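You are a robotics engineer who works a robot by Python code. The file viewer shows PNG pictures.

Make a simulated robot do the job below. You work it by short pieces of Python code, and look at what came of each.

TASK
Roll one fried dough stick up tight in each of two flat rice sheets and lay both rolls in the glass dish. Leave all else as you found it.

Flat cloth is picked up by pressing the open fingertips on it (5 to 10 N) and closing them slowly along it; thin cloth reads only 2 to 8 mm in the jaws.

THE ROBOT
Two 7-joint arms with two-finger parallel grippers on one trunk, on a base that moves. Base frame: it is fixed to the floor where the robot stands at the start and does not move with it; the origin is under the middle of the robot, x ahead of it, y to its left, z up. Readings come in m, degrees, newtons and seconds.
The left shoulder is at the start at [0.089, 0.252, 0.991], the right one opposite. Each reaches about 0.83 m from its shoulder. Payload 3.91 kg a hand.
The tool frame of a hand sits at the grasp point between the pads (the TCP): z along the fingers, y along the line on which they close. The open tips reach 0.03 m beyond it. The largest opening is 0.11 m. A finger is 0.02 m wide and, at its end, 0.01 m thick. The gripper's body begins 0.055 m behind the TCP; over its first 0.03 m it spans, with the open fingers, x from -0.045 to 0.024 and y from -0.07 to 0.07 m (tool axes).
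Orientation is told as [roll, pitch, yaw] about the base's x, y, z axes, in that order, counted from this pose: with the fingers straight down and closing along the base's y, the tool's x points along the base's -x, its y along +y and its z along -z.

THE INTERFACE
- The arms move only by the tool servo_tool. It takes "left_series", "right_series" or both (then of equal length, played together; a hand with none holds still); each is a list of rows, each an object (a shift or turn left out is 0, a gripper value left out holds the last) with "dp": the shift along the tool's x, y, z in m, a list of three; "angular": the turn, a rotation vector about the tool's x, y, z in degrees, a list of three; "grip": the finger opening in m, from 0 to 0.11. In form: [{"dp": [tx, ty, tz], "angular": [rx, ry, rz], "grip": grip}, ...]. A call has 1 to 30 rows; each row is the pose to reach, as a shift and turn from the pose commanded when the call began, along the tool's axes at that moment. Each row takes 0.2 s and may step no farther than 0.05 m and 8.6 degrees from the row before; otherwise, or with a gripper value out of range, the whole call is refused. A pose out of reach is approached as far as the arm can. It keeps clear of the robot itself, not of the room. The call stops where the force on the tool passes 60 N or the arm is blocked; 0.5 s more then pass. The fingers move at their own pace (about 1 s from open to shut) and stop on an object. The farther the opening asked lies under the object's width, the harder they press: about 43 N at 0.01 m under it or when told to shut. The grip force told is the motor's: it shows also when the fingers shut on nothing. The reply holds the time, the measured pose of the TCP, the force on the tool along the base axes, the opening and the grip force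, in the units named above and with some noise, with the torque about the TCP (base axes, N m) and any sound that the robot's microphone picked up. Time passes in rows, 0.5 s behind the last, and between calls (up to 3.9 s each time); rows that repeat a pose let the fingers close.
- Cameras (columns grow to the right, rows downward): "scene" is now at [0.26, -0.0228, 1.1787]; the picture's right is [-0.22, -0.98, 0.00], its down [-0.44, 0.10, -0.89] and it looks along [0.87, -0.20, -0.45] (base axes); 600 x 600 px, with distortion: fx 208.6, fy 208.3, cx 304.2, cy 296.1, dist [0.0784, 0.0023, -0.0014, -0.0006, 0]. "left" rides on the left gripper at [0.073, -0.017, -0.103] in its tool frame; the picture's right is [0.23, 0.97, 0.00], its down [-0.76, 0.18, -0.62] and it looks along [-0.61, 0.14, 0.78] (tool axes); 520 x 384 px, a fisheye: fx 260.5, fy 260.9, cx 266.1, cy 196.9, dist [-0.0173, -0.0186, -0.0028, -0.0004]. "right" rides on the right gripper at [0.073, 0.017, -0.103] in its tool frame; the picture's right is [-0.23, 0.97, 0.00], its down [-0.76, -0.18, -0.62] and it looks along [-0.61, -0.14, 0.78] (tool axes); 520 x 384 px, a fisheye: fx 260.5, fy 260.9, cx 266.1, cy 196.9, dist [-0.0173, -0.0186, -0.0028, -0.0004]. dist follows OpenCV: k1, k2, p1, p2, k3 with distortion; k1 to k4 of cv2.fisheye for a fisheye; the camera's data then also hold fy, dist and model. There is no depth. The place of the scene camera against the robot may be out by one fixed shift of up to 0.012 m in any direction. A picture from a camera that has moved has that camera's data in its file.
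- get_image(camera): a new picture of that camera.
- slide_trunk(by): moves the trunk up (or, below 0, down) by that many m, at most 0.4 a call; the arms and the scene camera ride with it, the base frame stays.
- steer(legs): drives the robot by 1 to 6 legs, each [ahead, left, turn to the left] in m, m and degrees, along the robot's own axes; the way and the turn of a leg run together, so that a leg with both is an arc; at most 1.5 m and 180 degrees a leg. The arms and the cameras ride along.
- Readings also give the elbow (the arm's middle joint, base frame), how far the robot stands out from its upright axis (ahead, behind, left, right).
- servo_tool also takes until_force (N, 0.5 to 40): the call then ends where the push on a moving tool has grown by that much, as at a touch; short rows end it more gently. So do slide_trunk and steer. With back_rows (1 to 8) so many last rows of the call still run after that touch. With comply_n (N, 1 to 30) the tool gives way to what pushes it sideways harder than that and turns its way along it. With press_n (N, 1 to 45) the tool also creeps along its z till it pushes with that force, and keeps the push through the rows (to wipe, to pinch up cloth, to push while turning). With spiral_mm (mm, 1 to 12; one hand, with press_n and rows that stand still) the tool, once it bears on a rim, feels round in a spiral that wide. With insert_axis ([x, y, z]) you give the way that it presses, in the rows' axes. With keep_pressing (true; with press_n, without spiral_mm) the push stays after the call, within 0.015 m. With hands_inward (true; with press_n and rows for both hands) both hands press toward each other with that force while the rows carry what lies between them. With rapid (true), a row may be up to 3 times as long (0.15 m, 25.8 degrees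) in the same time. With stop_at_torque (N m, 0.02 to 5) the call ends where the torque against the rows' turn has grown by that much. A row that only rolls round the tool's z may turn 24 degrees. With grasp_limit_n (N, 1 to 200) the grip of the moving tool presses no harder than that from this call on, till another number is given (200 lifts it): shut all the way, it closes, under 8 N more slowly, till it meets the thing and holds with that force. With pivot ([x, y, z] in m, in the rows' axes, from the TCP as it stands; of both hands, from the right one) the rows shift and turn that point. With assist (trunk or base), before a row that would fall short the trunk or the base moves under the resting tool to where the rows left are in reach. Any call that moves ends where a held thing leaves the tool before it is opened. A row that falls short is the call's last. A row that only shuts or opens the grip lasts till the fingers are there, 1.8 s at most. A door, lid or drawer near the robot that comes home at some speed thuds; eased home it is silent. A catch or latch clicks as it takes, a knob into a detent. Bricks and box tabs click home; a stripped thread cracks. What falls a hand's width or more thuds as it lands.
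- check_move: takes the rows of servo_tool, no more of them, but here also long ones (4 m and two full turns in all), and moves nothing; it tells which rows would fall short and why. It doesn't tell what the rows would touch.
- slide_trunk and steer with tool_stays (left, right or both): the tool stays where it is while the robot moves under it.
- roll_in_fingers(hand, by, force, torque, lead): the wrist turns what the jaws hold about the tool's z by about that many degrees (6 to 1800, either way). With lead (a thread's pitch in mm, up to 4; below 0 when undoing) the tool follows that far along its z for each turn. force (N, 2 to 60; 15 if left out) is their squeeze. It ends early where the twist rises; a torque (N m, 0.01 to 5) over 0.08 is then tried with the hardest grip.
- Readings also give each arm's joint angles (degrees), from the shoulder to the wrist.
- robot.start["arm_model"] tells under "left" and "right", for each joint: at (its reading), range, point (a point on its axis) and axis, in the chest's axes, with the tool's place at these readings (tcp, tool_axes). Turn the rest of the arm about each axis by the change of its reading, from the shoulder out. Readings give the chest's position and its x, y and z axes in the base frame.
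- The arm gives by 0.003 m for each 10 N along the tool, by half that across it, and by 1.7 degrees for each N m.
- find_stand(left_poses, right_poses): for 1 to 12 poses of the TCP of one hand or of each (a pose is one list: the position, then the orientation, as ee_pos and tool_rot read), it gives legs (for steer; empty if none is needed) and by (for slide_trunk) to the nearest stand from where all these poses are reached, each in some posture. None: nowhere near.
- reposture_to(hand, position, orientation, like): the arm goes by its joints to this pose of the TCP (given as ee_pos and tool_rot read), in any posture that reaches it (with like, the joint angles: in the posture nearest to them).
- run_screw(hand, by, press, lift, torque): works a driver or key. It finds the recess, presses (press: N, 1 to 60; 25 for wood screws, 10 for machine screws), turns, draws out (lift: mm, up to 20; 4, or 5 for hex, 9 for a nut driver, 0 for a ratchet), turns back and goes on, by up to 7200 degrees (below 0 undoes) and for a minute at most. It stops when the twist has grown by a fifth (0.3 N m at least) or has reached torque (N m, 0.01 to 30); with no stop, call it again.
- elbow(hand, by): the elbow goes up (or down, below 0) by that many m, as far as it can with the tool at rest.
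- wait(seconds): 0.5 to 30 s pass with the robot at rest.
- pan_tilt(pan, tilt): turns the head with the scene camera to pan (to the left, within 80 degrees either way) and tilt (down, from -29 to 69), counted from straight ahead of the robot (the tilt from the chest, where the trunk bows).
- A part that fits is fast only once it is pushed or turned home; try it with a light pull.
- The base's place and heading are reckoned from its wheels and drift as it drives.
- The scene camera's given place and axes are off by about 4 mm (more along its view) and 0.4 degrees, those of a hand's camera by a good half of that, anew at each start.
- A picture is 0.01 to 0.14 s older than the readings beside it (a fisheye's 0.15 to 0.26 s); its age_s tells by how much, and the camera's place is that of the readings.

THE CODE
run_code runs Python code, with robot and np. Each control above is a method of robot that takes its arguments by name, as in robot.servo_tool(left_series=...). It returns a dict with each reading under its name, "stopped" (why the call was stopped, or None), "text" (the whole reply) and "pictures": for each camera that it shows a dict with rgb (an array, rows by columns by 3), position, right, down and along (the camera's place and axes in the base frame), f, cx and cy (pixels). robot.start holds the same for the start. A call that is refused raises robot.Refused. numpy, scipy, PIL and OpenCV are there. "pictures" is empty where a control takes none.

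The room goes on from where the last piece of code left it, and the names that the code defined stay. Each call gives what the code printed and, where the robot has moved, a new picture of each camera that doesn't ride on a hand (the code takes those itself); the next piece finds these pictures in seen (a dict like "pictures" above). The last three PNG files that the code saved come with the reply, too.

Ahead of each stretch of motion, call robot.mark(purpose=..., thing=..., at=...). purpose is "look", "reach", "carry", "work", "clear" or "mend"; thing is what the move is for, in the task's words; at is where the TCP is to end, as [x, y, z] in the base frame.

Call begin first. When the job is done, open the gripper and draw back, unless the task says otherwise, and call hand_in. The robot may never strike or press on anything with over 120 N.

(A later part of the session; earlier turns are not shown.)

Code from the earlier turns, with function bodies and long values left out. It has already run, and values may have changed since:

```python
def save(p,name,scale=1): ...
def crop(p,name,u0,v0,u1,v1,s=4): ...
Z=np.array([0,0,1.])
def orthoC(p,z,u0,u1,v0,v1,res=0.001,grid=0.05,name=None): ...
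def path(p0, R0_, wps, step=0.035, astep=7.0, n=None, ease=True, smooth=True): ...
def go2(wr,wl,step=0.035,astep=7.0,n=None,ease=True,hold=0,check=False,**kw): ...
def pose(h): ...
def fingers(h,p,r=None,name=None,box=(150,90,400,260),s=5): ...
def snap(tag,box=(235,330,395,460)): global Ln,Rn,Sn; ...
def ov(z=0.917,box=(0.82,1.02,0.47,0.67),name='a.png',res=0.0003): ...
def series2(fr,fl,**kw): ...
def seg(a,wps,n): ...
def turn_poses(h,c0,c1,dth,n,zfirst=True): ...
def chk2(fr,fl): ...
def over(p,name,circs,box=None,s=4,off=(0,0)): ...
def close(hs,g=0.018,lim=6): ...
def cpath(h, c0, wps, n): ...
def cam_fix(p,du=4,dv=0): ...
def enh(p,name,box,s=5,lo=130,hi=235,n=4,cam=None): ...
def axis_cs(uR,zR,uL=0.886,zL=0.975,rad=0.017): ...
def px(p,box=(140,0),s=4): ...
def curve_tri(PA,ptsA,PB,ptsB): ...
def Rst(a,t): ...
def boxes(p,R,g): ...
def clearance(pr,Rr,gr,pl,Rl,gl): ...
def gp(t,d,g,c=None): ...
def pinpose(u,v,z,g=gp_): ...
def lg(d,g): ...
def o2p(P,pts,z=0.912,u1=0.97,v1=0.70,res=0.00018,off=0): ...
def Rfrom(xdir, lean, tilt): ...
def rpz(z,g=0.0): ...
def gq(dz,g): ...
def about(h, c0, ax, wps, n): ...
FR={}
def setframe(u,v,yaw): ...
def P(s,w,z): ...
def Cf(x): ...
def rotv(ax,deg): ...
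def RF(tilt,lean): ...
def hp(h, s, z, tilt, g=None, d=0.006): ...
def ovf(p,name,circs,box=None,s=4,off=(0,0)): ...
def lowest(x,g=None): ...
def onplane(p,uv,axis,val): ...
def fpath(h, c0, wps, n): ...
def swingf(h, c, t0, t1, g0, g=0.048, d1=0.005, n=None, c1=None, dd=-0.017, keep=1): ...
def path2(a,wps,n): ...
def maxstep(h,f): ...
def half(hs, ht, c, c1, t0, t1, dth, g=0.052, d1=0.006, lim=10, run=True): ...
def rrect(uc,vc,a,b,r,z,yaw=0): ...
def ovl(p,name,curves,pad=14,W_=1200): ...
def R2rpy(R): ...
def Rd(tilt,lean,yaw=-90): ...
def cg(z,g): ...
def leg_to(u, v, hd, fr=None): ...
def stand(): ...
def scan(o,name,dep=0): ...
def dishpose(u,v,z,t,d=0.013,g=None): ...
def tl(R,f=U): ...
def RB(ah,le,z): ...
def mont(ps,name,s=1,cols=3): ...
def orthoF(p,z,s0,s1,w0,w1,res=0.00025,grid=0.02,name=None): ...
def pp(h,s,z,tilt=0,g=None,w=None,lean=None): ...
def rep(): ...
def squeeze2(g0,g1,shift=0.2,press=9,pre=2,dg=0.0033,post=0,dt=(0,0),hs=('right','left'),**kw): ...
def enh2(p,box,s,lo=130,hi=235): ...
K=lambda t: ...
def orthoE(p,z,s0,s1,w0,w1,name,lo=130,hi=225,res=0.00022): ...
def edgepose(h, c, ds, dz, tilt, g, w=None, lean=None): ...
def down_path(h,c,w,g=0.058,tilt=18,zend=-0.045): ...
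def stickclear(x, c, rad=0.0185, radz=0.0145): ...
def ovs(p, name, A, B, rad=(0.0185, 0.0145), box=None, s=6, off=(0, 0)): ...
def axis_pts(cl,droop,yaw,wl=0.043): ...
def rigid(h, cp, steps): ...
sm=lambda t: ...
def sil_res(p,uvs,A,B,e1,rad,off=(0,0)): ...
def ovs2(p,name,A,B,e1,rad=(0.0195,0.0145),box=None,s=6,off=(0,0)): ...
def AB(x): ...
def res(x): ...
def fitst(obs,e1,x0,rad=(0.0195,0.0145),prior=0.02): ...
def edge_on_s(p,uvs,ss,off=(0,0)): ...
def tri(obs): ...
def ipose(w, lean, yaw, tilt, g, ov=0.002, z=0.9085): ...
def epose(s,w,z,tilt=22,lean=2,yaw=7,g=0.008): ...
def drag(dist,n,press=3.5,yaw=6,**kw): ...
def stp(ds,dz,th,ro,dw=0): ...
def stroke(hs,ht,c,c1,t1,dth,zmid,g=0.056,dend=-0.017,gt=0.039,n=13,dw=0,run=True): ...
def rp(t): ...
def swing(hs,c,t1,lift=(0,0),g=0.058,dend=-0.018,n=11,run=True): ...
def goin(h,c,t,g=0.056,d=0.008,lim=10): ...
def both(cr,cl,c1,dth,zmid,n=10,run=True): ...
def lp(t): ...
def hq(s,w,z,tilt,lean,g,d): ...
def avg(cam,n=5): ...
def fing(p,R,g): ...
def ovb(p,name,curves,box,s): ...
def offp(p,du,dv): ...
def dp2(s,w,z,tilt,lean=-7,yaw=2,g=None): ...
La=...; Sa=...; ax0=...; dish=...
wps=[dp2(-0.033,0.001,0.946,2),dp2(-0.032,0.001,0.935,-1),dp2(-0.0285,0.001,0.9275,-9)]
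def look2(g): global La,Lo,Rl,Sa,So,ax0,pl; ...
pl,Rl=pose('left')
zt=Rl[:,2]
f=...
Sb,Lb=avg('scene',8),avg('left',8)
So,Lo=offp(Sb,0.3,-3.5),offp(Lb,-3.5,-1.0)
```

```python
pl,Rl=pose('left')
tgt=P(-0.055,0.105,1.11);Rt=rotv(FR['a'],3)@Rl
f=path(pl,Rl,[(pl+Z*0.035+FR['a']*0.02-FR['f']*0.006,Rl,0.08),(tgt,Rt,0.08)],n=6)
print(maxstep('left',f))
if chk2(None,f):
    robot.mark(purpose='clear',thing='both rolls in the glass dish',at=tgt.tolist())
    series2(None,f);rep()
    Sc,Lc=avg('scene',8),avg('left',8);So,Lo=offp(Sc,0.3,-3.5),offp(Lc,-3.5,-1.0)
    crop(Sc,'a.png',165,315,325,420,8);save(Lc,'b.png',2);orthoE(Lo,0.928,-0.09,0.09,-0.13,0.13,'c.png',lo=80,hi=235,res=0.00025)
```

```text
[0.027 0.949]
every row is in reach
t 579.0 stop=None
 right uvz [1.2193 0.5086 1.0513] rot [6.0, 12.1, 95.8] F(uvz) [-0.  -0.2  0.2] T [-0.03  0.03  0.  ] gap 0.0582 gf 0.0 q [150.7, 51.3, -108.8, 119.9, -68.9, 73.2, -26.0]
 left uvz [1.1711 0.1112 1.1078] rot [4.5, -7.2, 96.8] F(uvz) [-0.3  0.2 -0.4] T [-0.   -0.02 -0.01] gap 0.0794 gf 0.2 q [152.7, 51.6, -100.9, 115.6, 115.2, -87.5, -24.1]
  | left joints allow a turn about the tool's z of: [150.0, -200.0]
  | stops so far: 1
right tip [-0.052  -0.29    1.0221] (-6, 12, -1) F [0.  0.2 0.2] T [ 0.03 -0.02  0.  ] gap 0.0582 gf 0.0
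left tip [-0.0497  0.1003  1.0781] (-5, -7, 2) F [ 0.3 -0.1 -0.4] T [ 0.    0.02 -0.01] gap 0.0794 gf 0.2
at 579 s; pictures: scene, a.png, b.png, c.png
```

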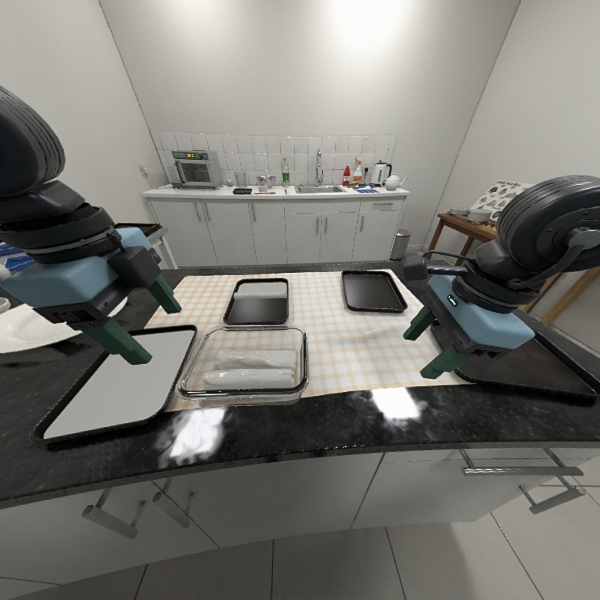

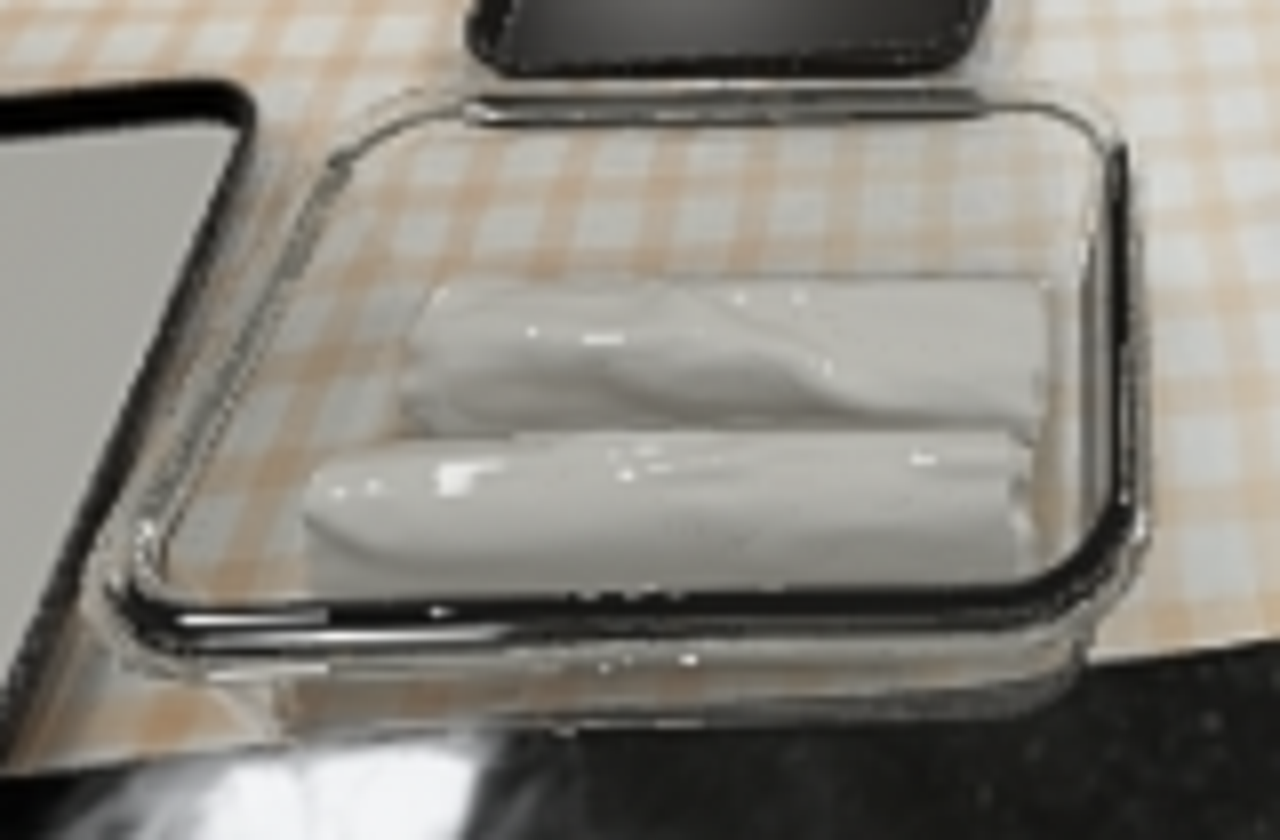

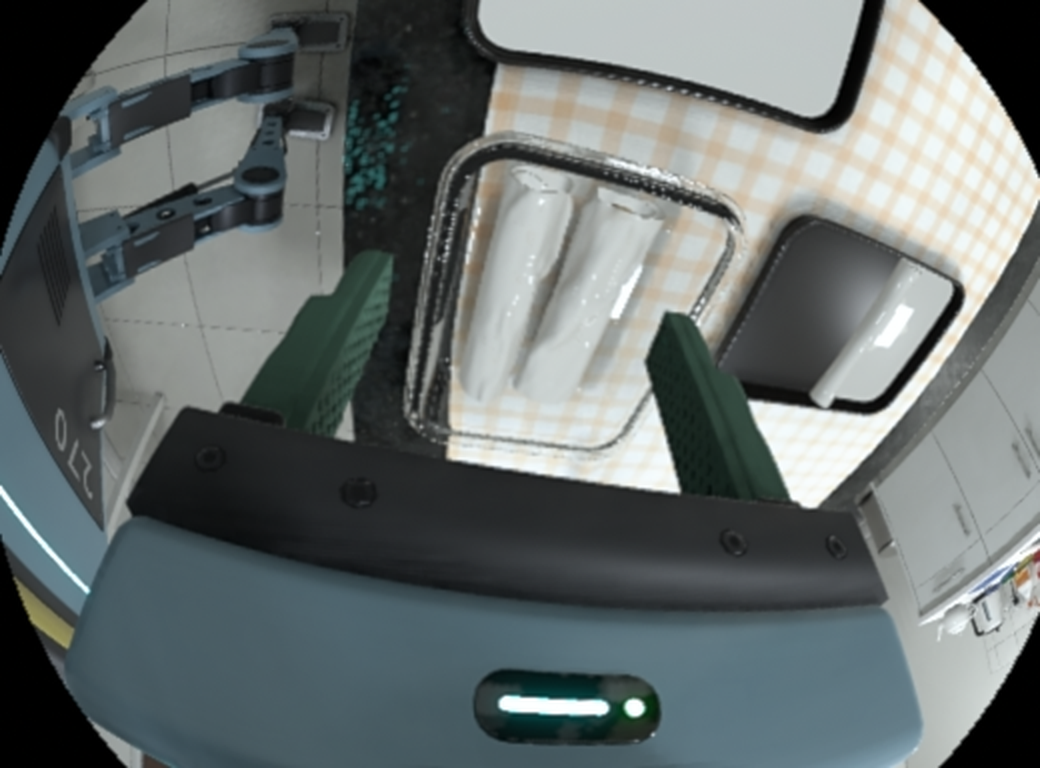

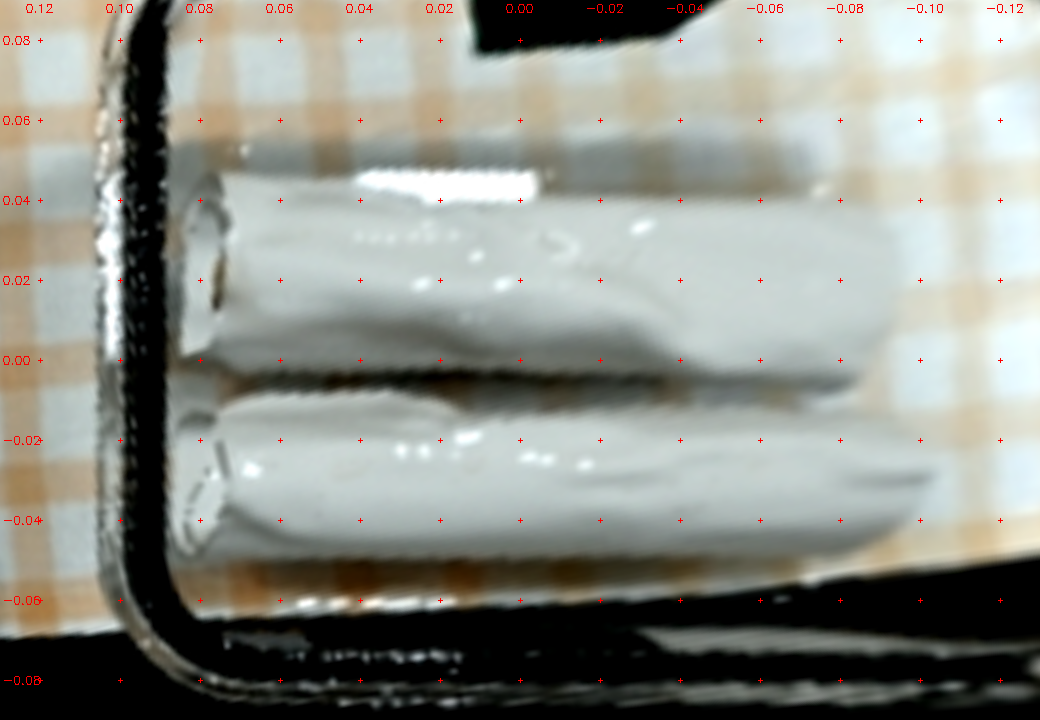

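```python
S0=robot.start['pictures']['scene']
crop(S0,'a.png',0,150,450,400,3)
orthoC(S0,0.905,0.6,1.35,-0.5,1.0,res=0.001,grid=0.1,name='b.png')
orthoC(offp(Sc,0.3,-3.5),0.905,0.6-0.04,1.35-0.04,-0.5,1.0,res=0.001,grid=0.1,name='c.png');
```

```text
at 579 s; pictures: a.png, b.png, c.png
```

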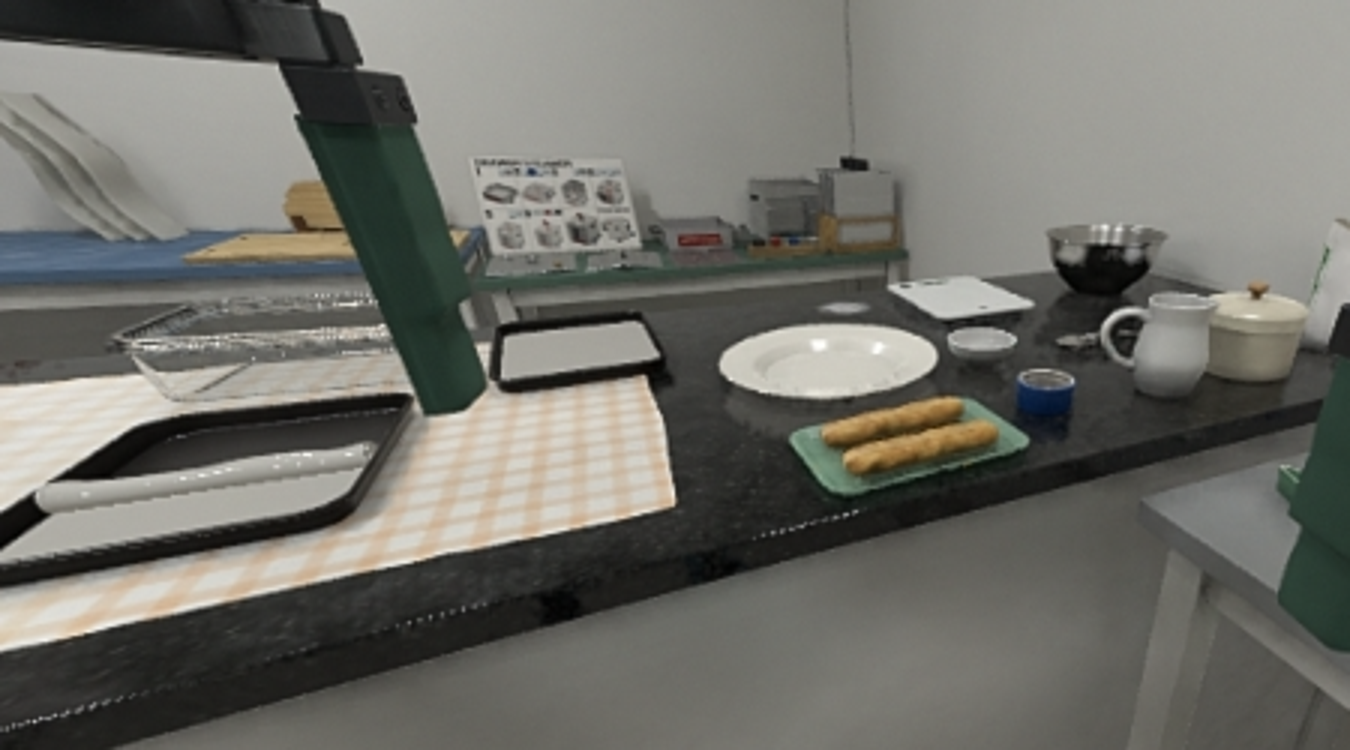

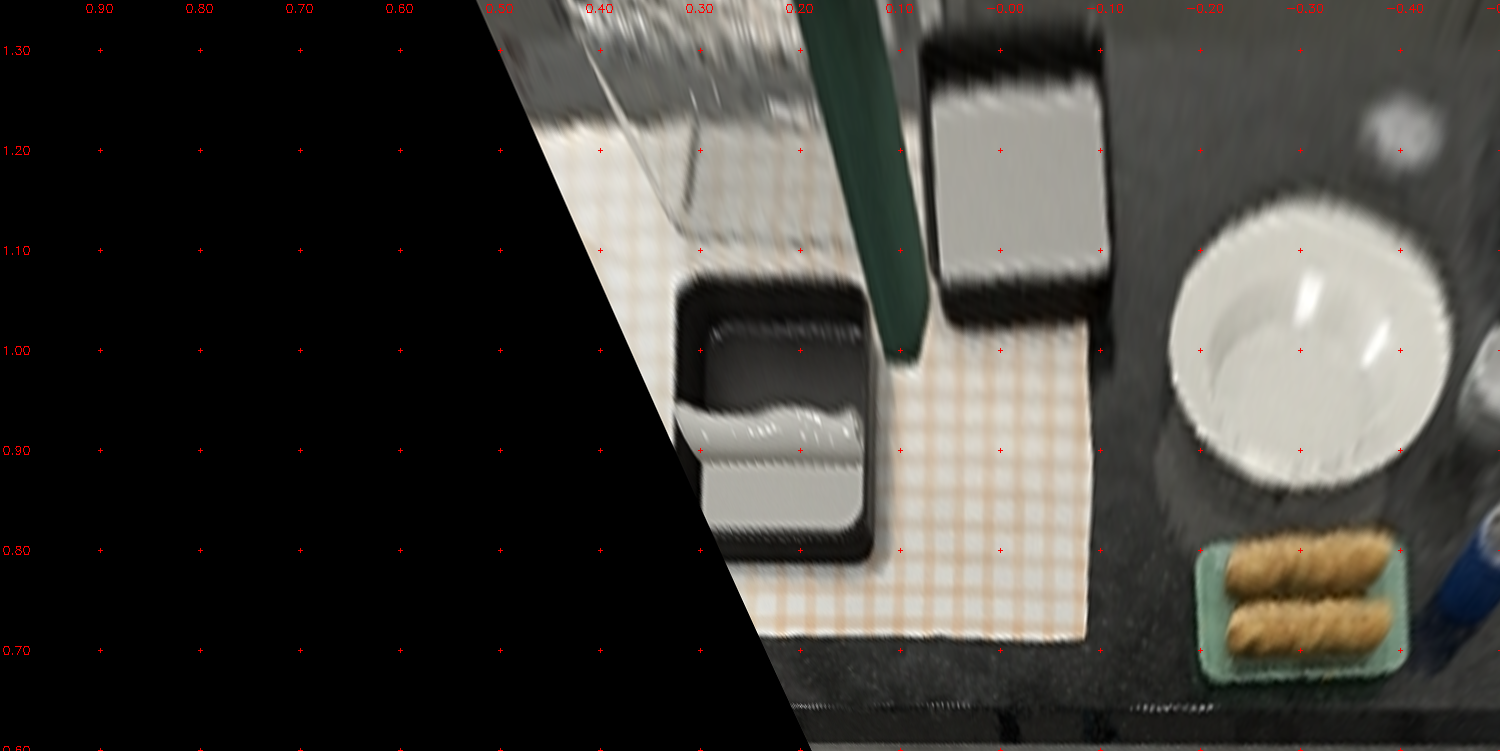

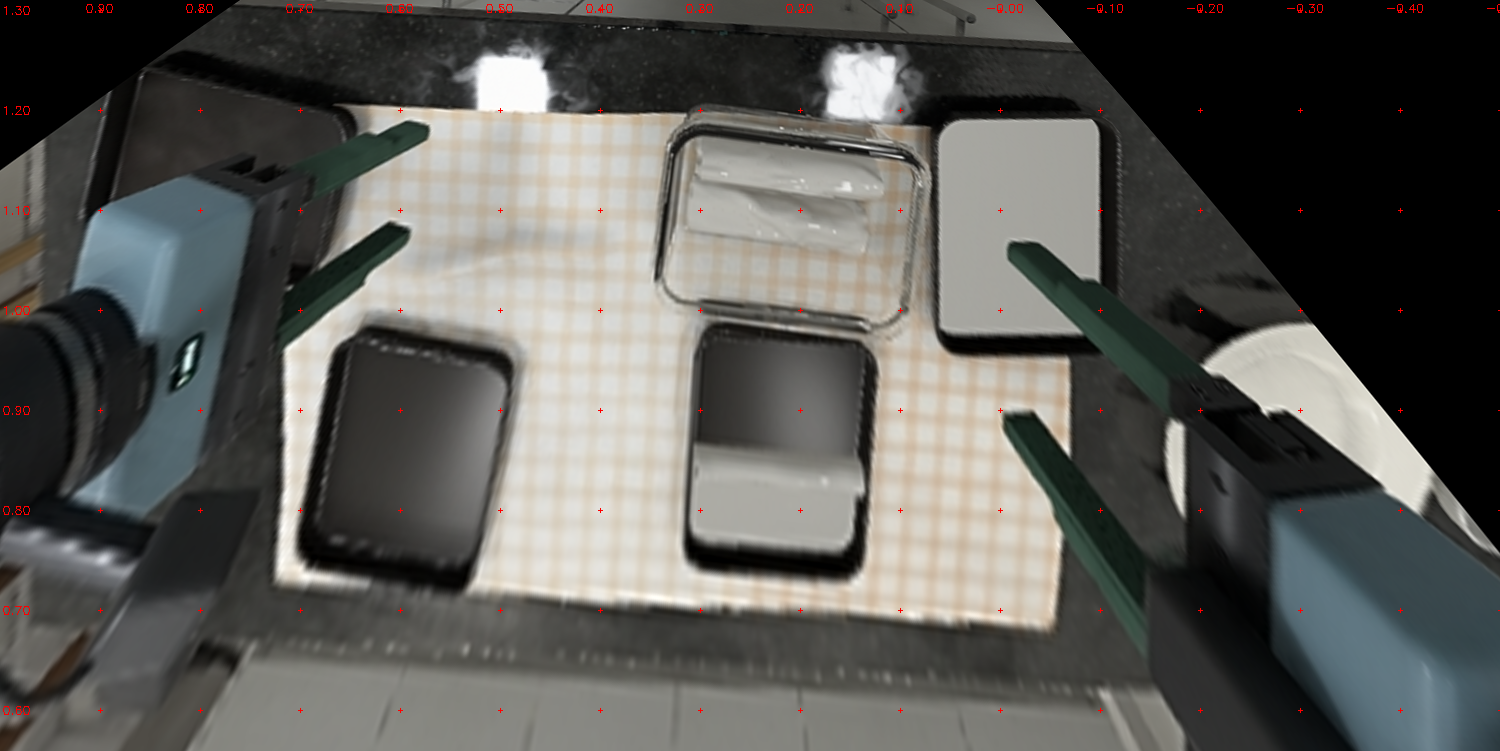

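Request:
hand_in()

```text
Handed in.
```

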